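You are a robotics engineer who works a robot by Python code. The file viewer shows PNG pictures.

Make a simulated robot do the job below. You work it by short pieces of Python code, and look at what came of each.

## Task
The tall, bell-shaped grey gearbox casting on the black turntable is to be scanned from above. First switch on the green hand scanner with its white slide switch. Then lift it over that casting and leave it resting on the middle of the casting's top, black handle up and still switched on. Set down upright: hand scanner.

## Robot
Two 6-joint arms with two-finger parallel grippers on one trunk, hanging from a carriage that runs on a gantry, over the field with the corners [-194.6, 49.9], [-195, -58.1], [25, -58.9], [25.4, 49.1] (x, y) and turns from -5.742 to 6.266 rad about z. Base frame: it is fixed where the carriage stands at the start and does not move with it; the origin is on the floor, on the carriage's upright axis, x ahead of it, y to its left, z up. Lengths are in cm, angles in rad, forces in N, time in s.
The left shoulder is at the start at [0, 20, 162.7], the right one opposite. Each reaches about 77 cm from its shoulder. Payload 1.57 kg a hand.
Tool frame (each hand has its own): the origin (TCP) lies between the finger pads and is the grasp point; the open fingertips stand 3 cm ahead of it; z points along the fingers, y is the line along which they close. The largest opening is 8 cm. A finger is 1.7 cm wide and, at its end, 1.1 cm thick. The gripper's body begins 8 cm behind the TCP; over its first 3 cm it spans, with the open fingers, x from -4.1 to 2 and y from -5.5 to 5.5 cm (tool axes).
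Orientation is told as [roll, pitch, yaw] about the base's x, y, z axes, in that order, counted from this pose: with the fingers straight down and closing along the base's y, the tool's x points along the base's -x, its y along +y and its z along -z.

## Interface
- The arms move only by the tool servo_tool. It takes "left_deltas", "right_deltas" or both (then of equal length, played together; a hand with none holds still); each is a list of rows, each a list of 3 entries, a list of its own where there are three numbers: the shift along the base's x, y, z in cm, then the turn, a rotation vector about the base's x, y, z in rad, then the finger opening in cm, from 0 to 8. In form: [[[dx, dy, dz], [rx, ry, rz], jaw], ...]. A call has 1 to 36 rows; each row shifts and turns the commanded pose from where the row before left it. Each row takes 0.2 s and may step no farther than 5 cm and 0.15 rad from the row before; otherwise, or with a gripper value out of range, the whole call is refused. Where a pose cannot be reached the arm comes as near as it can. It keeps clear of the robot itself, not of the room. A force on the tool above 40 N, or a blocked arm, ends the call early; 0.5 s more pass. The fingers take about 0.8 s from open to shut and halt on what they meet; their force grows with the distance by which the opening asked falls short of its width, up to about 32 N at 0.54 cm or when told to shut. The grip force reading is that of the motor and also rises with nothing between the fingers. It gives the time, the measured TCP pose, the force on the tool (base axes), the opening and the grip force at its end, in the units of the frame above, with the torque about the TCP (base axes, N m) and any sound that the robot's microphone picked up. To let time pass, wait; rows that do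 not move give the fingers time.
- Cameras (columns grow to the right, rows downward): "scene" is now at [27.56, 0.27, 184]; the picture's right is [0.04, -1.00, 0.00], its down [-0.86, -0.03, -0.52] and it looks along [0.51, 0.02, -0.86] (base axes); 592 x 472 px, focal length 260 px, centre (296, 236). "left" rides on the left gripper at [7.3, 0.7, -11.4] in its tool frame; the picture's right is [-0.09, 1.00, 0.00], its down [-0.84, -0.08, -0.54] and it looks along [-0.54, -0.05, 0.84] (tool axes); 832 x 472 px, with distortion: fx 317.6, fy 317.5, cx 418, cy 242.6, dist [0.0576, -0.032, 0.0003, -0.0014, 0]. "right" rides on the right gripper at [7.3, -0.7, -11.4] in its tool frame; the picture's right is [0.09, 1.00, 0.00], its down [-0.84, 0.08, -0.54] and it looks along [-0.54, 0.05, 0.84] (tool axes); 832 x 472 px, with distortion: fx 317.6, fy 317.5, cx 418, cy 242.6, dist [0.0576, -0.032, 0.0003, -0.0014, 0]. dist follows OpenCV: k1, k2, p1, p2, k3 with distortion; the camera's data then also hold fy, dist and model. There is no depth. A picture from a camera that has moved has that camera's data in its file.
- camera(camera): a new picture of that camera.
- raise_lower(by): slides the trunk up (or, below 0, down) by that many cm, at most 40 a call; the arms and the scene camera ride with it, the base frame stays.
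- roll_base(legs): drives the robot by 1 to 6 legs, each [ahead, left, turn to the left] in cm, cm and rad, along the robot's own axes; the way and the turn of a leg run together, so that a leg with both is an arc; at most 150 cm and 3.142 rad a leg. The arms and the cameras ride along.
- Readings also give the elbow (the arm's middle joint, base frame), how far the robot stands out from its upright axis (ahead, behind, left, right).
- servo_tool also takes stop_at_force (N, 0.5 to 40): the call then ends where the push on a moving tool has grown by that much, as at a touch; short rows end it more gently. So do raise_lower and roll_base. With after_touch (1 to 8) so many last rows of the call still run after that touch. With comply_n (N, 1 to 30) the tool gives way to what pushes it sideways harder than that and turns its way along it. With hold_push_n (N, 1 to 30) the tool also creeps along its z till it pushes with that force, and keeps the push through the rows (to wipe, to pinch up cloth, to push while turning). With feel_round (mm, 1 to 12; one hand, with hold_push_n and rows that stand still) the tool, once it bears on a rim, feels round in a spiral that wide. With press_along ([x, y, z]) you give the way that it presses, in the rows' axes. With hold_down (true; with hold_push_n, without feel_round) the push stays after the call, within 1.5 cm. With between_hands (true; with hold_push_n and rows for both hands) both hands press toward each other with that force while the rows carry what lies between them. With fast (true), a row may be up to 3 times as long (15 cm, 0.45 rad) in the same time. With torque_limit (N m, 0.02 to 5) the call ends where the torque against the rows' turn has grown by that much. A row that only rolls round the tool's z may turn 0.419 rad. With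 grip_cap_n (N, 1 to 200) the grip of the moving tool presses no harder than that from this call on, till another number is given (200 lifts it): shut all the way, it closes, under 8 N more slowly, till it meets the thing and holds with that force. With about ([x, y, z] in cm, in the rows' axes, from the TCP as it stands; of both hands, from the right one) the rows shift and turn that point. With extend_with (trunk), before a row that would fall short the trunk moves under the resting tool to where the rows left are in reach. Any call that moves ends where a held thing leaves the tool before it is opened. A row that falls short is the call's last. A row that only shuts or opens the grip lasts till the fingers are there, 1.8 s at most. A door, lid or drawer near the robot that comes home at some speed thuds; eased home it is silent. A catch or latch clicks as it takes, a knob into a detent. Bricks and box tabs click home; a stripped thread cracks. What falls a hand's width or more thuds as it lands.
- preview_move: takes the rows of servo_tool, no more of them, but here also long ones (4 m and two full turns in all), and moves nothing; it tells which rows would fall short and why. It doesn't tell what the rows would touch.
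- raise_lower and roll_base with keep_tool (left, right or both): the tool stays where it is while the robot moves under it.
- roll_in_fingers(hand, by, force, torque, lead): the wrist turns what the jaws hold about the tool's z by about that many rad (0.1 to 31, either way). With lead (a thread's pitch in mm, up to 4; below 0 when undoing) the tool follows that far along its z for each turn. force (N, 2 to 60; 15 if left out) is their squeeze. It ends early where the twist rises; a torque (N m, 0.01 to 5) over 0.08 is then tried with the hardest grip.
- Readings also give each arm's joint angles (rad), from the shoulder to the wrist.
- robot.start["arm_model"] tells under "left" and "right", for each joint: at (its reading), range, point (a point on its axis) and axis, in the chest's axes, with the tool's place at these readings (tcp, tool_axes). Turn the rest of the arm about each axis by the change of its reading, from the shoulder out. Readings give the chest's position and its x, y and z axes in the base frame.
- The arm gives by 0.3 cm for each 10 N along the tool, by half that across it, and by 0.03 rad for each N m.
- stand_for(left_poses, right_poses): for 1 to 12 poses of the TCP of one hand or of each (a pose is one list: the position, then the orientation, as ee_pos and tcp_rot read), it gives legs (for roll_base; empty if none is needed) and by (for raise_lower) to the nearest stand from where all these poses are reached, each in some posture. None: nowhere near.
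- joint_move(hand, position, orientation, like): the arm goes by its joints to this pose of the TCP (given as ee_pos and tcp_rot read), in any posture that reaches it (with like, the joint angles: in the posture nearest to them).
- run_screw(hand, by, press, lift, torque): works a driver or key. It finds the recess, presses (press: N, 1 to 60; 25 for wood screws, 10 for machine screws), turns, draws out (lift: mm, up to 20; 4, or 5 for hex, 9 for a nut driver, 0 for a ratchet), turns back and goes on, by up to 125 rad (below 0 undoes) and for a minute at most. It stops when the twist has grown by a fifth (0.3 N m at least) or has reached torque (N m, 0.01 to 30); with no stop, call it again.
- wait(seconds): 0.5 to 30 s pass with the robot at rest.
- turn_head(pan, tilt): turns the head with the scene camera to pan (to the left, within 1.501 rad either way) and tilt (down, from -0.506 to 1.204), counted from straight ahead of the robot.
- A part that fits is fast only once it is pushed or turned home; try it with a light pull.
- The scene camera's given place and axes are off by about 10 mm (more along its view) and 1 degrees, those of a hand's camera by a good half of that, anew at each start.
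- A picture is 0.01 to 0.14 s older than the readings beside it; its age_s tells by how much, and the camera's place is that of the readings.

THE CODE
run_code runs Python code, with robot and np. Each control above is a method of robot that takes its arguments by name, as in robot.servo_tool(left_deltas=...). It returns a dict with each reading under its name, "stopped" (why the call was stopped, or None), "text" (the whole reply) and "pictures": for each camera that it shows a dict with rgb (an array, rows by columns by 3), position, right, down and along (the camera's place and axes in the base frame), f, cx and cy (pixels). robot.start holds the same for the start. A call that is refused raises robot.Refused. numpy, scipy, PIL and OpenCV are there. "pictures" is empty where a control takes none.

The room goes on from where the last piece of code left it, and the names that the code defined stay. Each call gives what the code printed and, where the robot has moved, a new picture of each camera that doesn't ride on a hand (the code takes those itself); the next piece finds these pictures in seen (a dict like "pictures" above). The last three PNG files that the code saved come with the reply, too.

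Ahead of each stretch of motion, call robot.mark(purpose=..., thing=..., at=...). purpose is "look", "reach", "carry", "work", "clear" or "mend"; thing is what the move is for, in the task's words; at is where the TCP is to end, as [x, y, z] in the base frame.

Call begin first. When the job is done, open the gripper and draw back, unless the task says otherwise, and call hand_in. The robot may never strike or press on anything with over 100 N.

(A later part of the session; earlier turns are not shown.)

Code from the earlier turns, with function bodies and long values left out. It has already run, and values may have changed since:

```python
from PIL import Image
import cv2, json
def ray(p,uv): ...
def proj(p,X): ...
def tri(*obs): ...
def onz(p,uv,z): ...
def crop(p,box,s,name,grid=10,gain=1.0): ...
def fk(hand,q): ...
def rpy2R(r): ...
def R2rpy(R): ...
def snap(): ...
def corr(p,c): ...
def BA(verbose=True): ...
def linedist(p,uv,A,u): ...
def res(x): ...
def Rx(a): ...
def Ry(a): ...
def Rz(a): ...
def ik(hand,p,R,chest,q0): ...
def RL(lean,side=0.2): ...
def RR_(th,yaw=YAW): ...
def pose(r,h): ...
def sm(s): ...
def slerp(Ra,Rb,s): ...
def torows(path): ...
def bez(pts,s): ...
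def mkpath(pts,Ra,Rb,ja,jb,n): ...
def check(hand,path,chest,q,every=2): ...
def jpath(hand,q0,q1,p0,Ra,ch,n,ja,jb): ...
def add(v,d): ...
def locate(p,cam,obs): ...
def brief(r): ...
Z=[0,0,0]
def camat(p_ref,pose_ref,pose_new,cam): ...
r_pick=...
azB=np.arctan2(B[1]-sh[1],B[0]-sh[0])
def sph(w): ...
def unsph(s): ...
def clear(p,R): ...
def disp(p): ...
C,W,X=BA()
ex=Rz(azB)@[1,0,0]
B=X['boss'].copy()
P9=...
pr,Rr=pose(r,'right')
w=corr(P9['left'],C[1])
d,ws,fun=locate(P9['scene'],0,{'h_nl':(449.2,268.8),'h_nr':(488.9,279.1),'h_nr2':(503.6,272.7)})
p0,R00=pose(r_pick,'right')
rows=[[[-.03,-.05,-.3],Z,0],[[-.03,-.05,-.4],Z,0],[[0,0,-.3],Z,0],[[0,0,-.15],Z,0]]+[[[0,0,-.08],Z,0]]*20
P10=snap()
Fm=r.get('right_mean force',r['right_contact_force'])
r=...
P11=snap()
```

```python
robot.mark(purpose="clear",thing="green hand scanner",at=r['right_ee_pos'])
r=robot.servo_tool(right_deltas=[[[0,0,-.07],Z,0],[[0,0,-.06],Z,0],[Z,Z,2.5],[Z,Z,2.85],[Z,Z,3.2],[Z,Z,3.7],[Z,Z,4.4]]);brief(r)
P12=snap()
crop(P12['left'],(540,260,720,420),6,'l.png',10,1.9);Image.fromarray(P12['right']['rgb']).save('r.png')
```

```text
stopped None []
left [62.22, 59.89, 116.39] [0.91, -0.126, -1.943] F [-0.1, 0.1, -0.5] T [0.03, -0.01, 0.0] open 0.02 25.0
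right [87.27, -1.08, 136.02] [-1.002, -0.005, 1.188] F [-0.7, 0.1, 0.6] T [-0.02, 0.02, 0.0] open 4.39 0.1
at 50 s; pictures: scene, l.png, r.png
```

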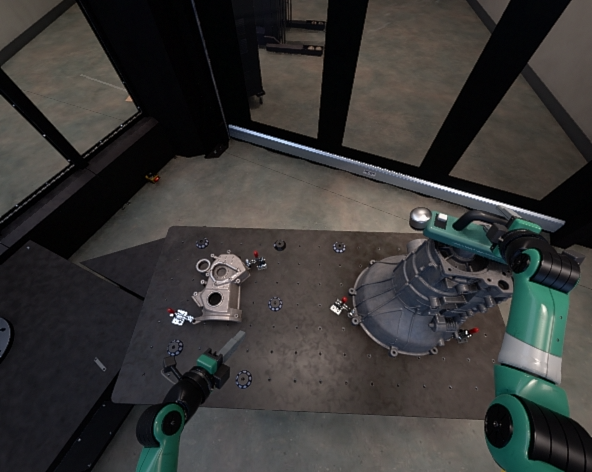

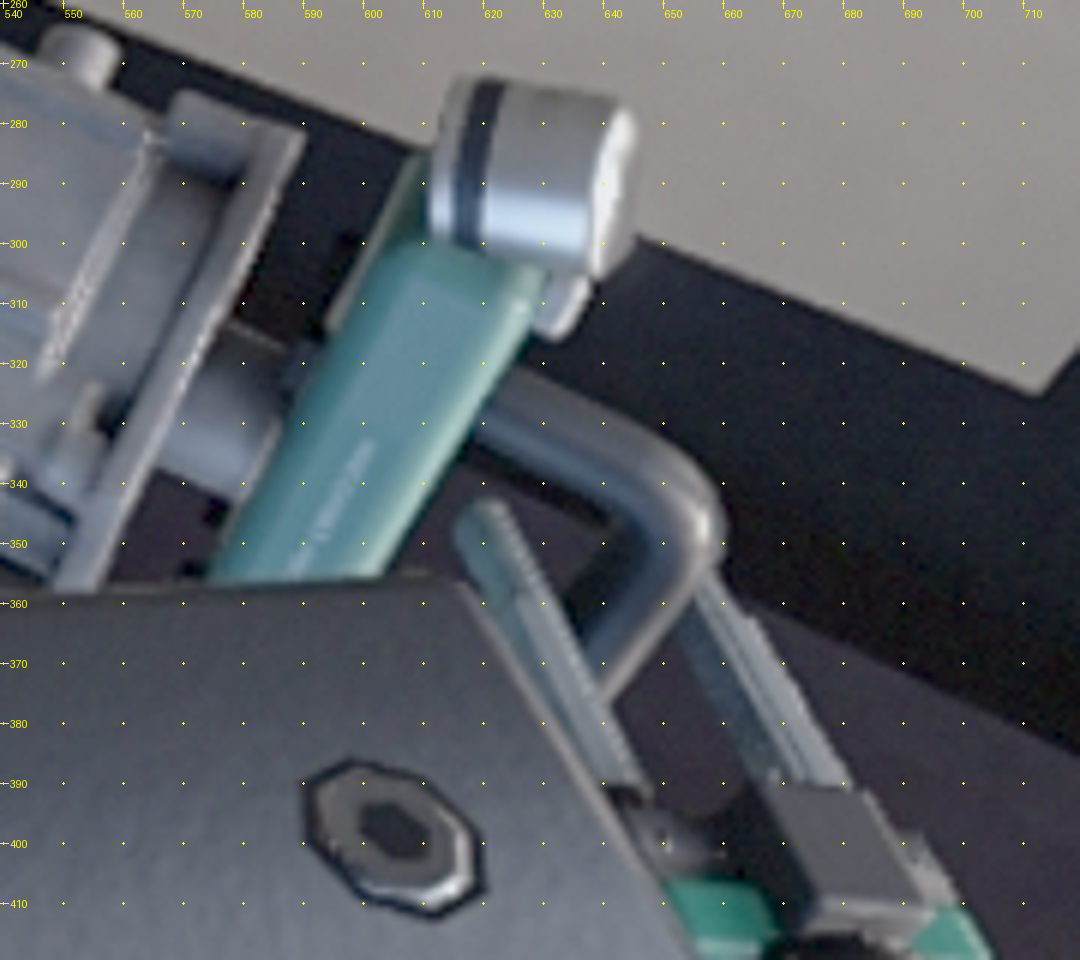

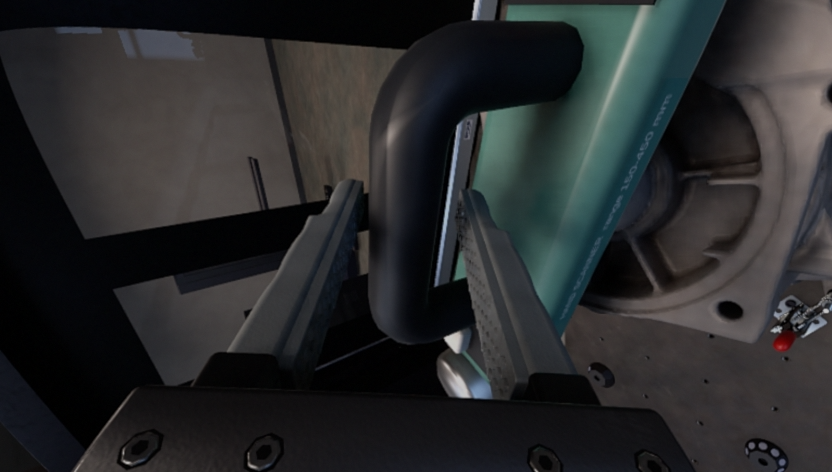

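```python
pr,Rr=pose(r,'right');ch=np.array(r['chest position']);Hc=np.array([87.35,-1.02,136.6])
def fclear(p,R,j):
    m1=m2=1e9
    for sg in (1,-1):
        for z in np.linspace(-8,3,23):
            for t in (0,1.1 if z>1.3 else 1.8):
                d=p+R@[0,sg*(j/2+t),z]-Hc;a,b=d@ex,d[2]
                m1=min(m1,np.hypot(a,b)-1.35);m2=min(m2,np.hypot(max(abs(a)-3.4,0),max(b+6.25,0)))
    return round(m1,2),round(m2,2)
n=16;ez=np.array([0,0,1.])
pathR=[]
for i in range(n+1):
    s=sm(i/n);pathR.append((bez([pr,pr-4*ex+2.8*ez,pr-11*ex+2.5*ez,pr-19*ex+1.5*ez],s),slerp(Rr,RR_(1.42,azB),1-(1-s)**1.6),4.4+3.6*min(1,s*1.8)))
check('right',pathR,ch,r['right_joint angles'],2)
print([fclear(*x) for x in pathR])
print('lagging jaws',[fclear(pathR[i][0],pathR[i][1],pathR[max(i-2,0)][2]) for i in range(10)])
print(robot.preview_move(right_deltas=torows(pathR))['text'])
```

```text
right 0 [ 87.27  -1.08 136.02] [ 0.38  0.85  0.94  0.   -0.8  -1.57] 0.0
right 2 [ 86.78  -0.88 136.36] [ 0.38  0.81  1.02  0.   -0.8  -1.57] 0.0
right 4 [ 85.33  -0.3  137.11] [ 0.38  0.71  1.2   0.   -0.81 -1.57] 0.0
right 6 [ 82.97   0.64 137.82] [ 0.38  0.57  1.41  0.   -0.79 -1.57] 0.0
right 8 [ 79.84   1.89 138.2 ] [ 0.38  0.42  1.6   0.   -0.74 -1.57] 0.0
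right 10 [ 76.34   3.3  138.18] [ 0.38  0.28  1.77  0.   -0.69 -1.57] 0.0
right 12 [ 73.04   4.62 137.93] [ 0.38  0.15  1.9   0.   -0.65 -1.57] 0.0
right 14 [ 70.58   5.6  137.64] [ 0.38  0.05  1.99  0.   -0.62 -1.57] 0.0
right 16 [ 69.63   5.99 137.52] [ 0.38  0.02  2.02  0.   -0.62 -1.57] 0.0
[(np.float64(0.35), np.float64(1.27)), (np.float64(0.38), np.float64(1.34)), (np.float64(0.49), np.float64(1.52)), (np.float64(0.66), np.float64(1.76)), (np.float64(0.85), np.float64(2.01)), (np.float64(1.09), np.float64(2.22)), (np.float64(1.84), np.float64(2.35)), (np.float64(3.1), np.float64(2.83)), (np.float64(4.66), np.float64(3.91)), (np.float64(6.33), np.float64(5.35)), (np.float64(8.03), np.float64(6.95)), (np.float64(9.73), np.float64(8.57)), (np.float64(11.32), np.float64(10.11)), (np.float64(12.71), np.float64(11.48)), (np.float64(13.8), np.float64(12.57)), (np.float64(14.5), np.float64(13.3)), (np.float64(14.75), np.float64(13.56))]
lagging jaws [(np.float64(0.35), np.float64(1.27)), (np.float64(0.34), np.float64(1.37)), (np.float64(0.35), np.float64(1.64)), (np.float64(0.39), np.float64(1.99)), (np.float64(0.49), np.float64(2.34)), (np.float64(0.64), np.float64(2.63)), (np.float64(1.43), np.float64(2.83)), (np.float64(2.76), np.float64(3.21)), (np.float64(4.38), np.float64(4.14)), (np.float64(6.15), np.float64(5.45))]
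every row is in reach
at 50 s; pictures: scene
```

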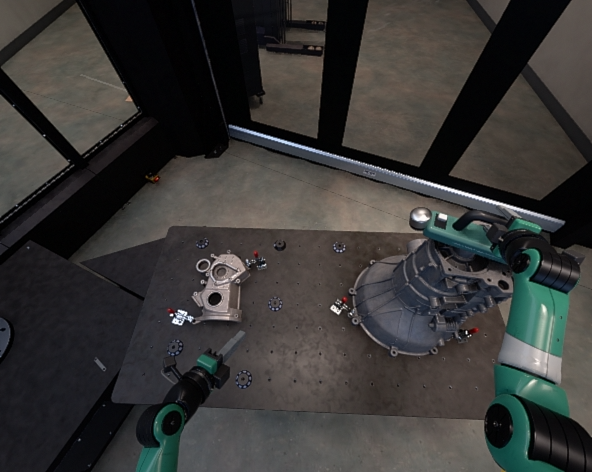

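```python
J=[4.4,5.1,5.7,6.1,6.6,7.2,7.8]+[8]*10
pathR=[]
for i in range(n+1):
    s=sm(i/n);pathR.append((bez([pr,pr-3*ex+3.8*ez,pr-11*ex+3*ez,pr-19*ex+2.5*ez],s),slerp(Rr,RR_(1.35,azB),1-(1-s)**1.6),J[i]))
cl=np.array([fclear(*x) for x in pathR]);print(cl[:8].T)
rowsL=[[Z,Z,min(8,.8*(i+1))] for i in range(n)]
pv=robot.preview_move(left_deltas=rowsL,right_deltas=torows(pathR))['text'];print(pv)
if pv.startswith('every') and cl[:,0].min()>=.34 and cl[:,1].min()>.8:
    robot.mark(purpose="clear",thing="green hand scanner",at=pathR[-1][0].round(1).tolist())
    r=robot.servo_tool(left_deltas=rowsL,right_deltas=torows(pathR));brief(r)
    P13=snap()
    r=robot.wait(seconds=3);brief(r)
    P14=snap()
    for a,b in ((P12,P13),(P13,P14)):
        g=[cv2.cvtColor(x['left']['rgb'],cv2.COLOR_RGB2GRAY)[265:335,590:655].astype(np.float32) for x in (a,b)];print('shift px',cv2.phaseCorrelate(*g))
    crop(P14['left'],(540,260,720,420),6,'l.png',10,1.9);Image.fromarray(P14['right']['rgb']).save('r.png')
    crop(P14['scene'],(400,170,592,310),6,'a.png',10,1.2)
```

```text
[[0.35 0.74 1.16 1.51 1.89 2.25 2.83 3.66]
 [1.27 1.11 1.2  1.52 1.84 2.1  2.27 2.93]]
every row is in reach
stopped None []
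left [62.21, 59.67, 116.38] [0.908, -0.126, -1.941] F [-0.6, -0.5, -0.6] T [0.01, -0.01, 0.01] open 8.01 0.1
right [69.65, 6.18, 138.7] [-1.351, 0.004, 1.189] F [0.1, -0.6, -0.2] T [-0.02, 0.0, -0.01] open 7.83 0.0
stopped None []
left [62.22, 59.67, 116.38] [0.908, -0.126, -1.941] F [0.6, 0.4, -0.3] T [0.01, 0.01, 0.02] open 8.01 0.0
right [69.66, 6.18, 138.68] [-1.351, 0.004, 1.189] F [-0.4, 0.8, -0.3] T [-0.03, 0.03, 0.0] open 7.83 0.0
shift px ((0.7867000801579422, 0.05162558044661125), 0.5926958657341239)
shift px ((-0.02752202903954526, -0.013604827489395177), 0.9919043179647422)
at 56 s; pictures: scene, l.png, r.png, a.png
```

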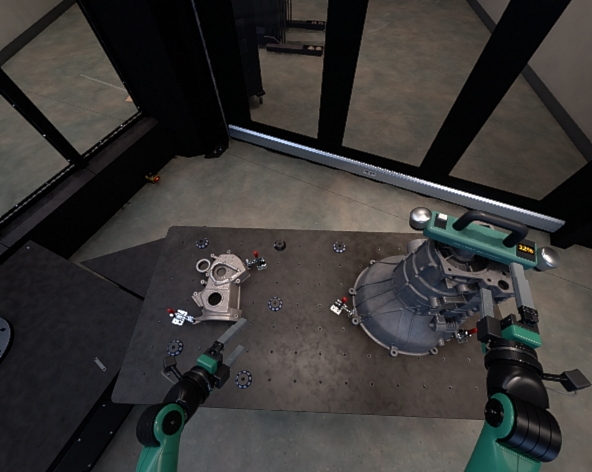

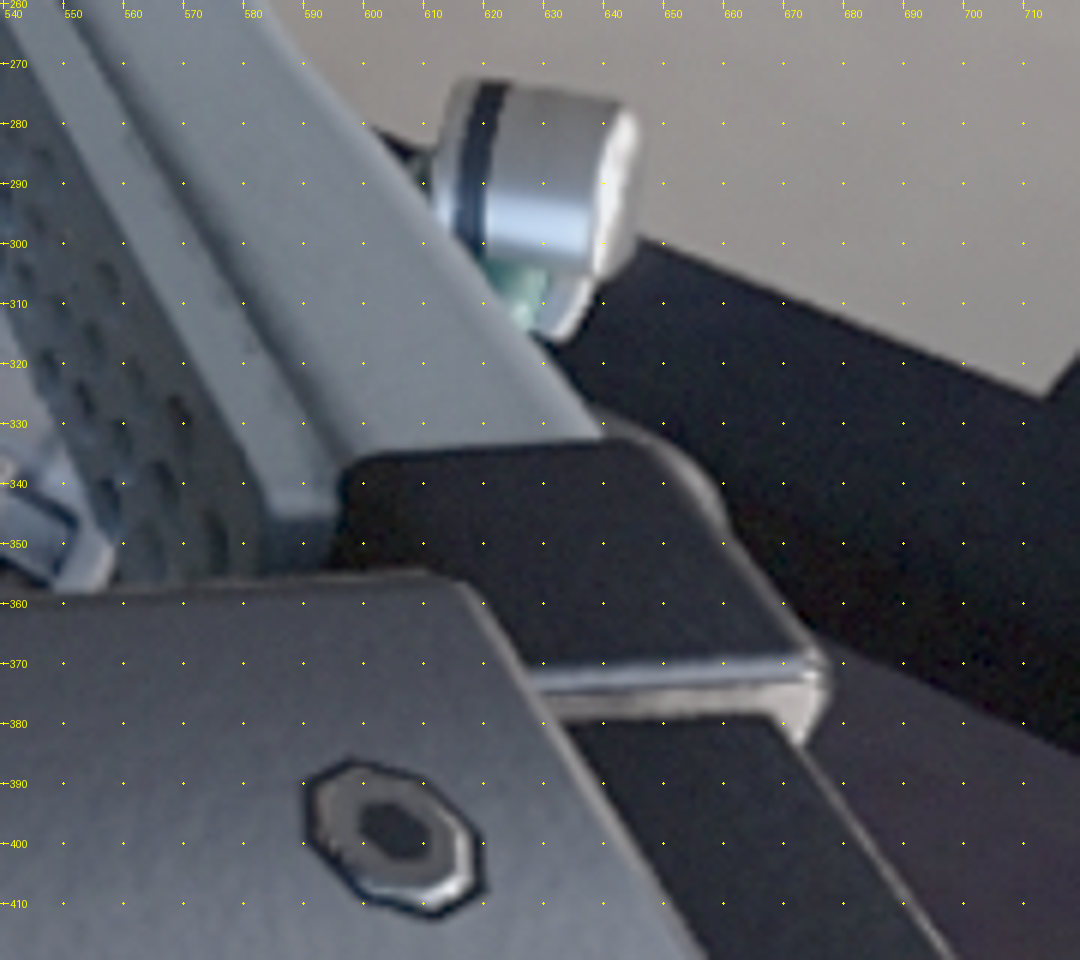

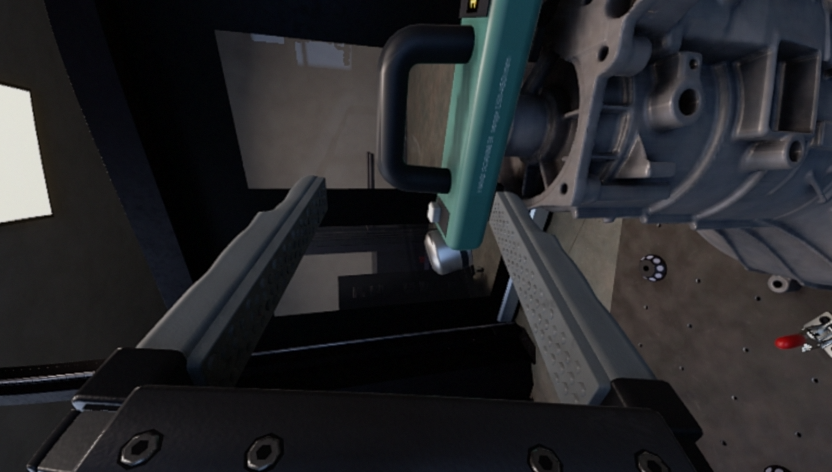

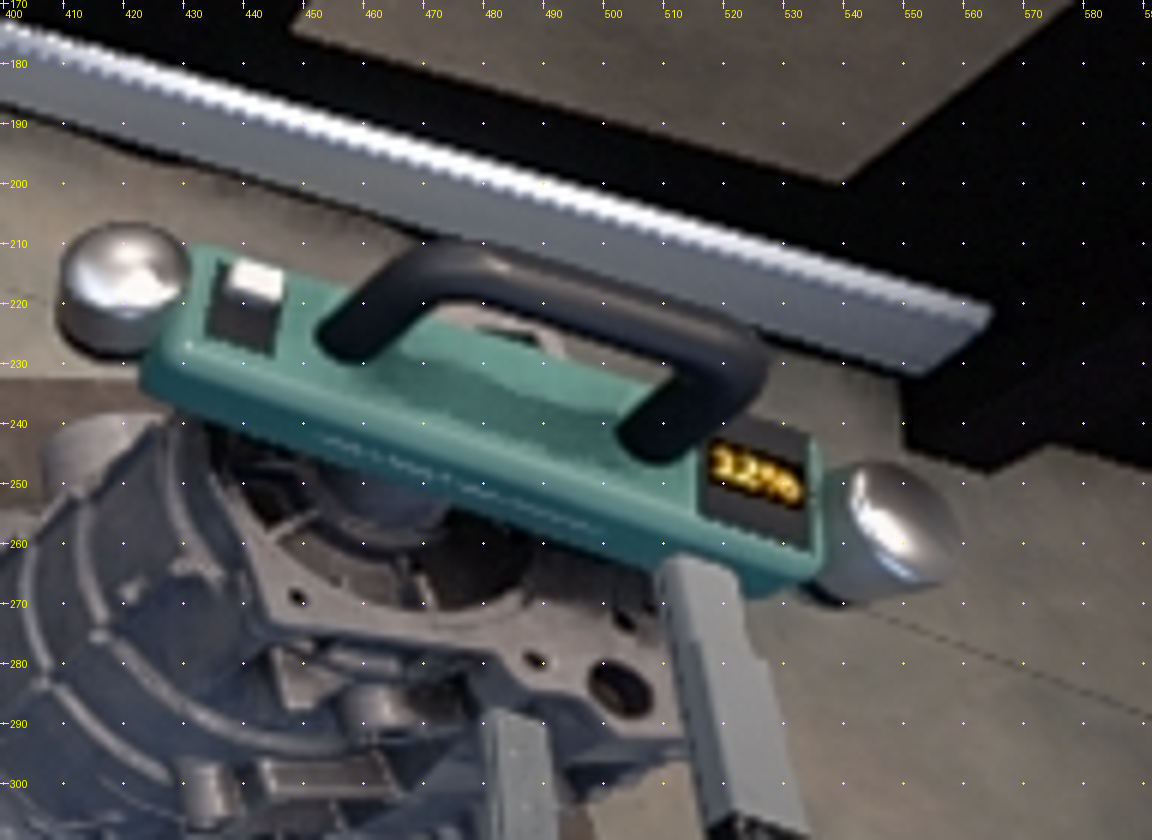

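Request:
hand_in()

```text
Handed in.
```

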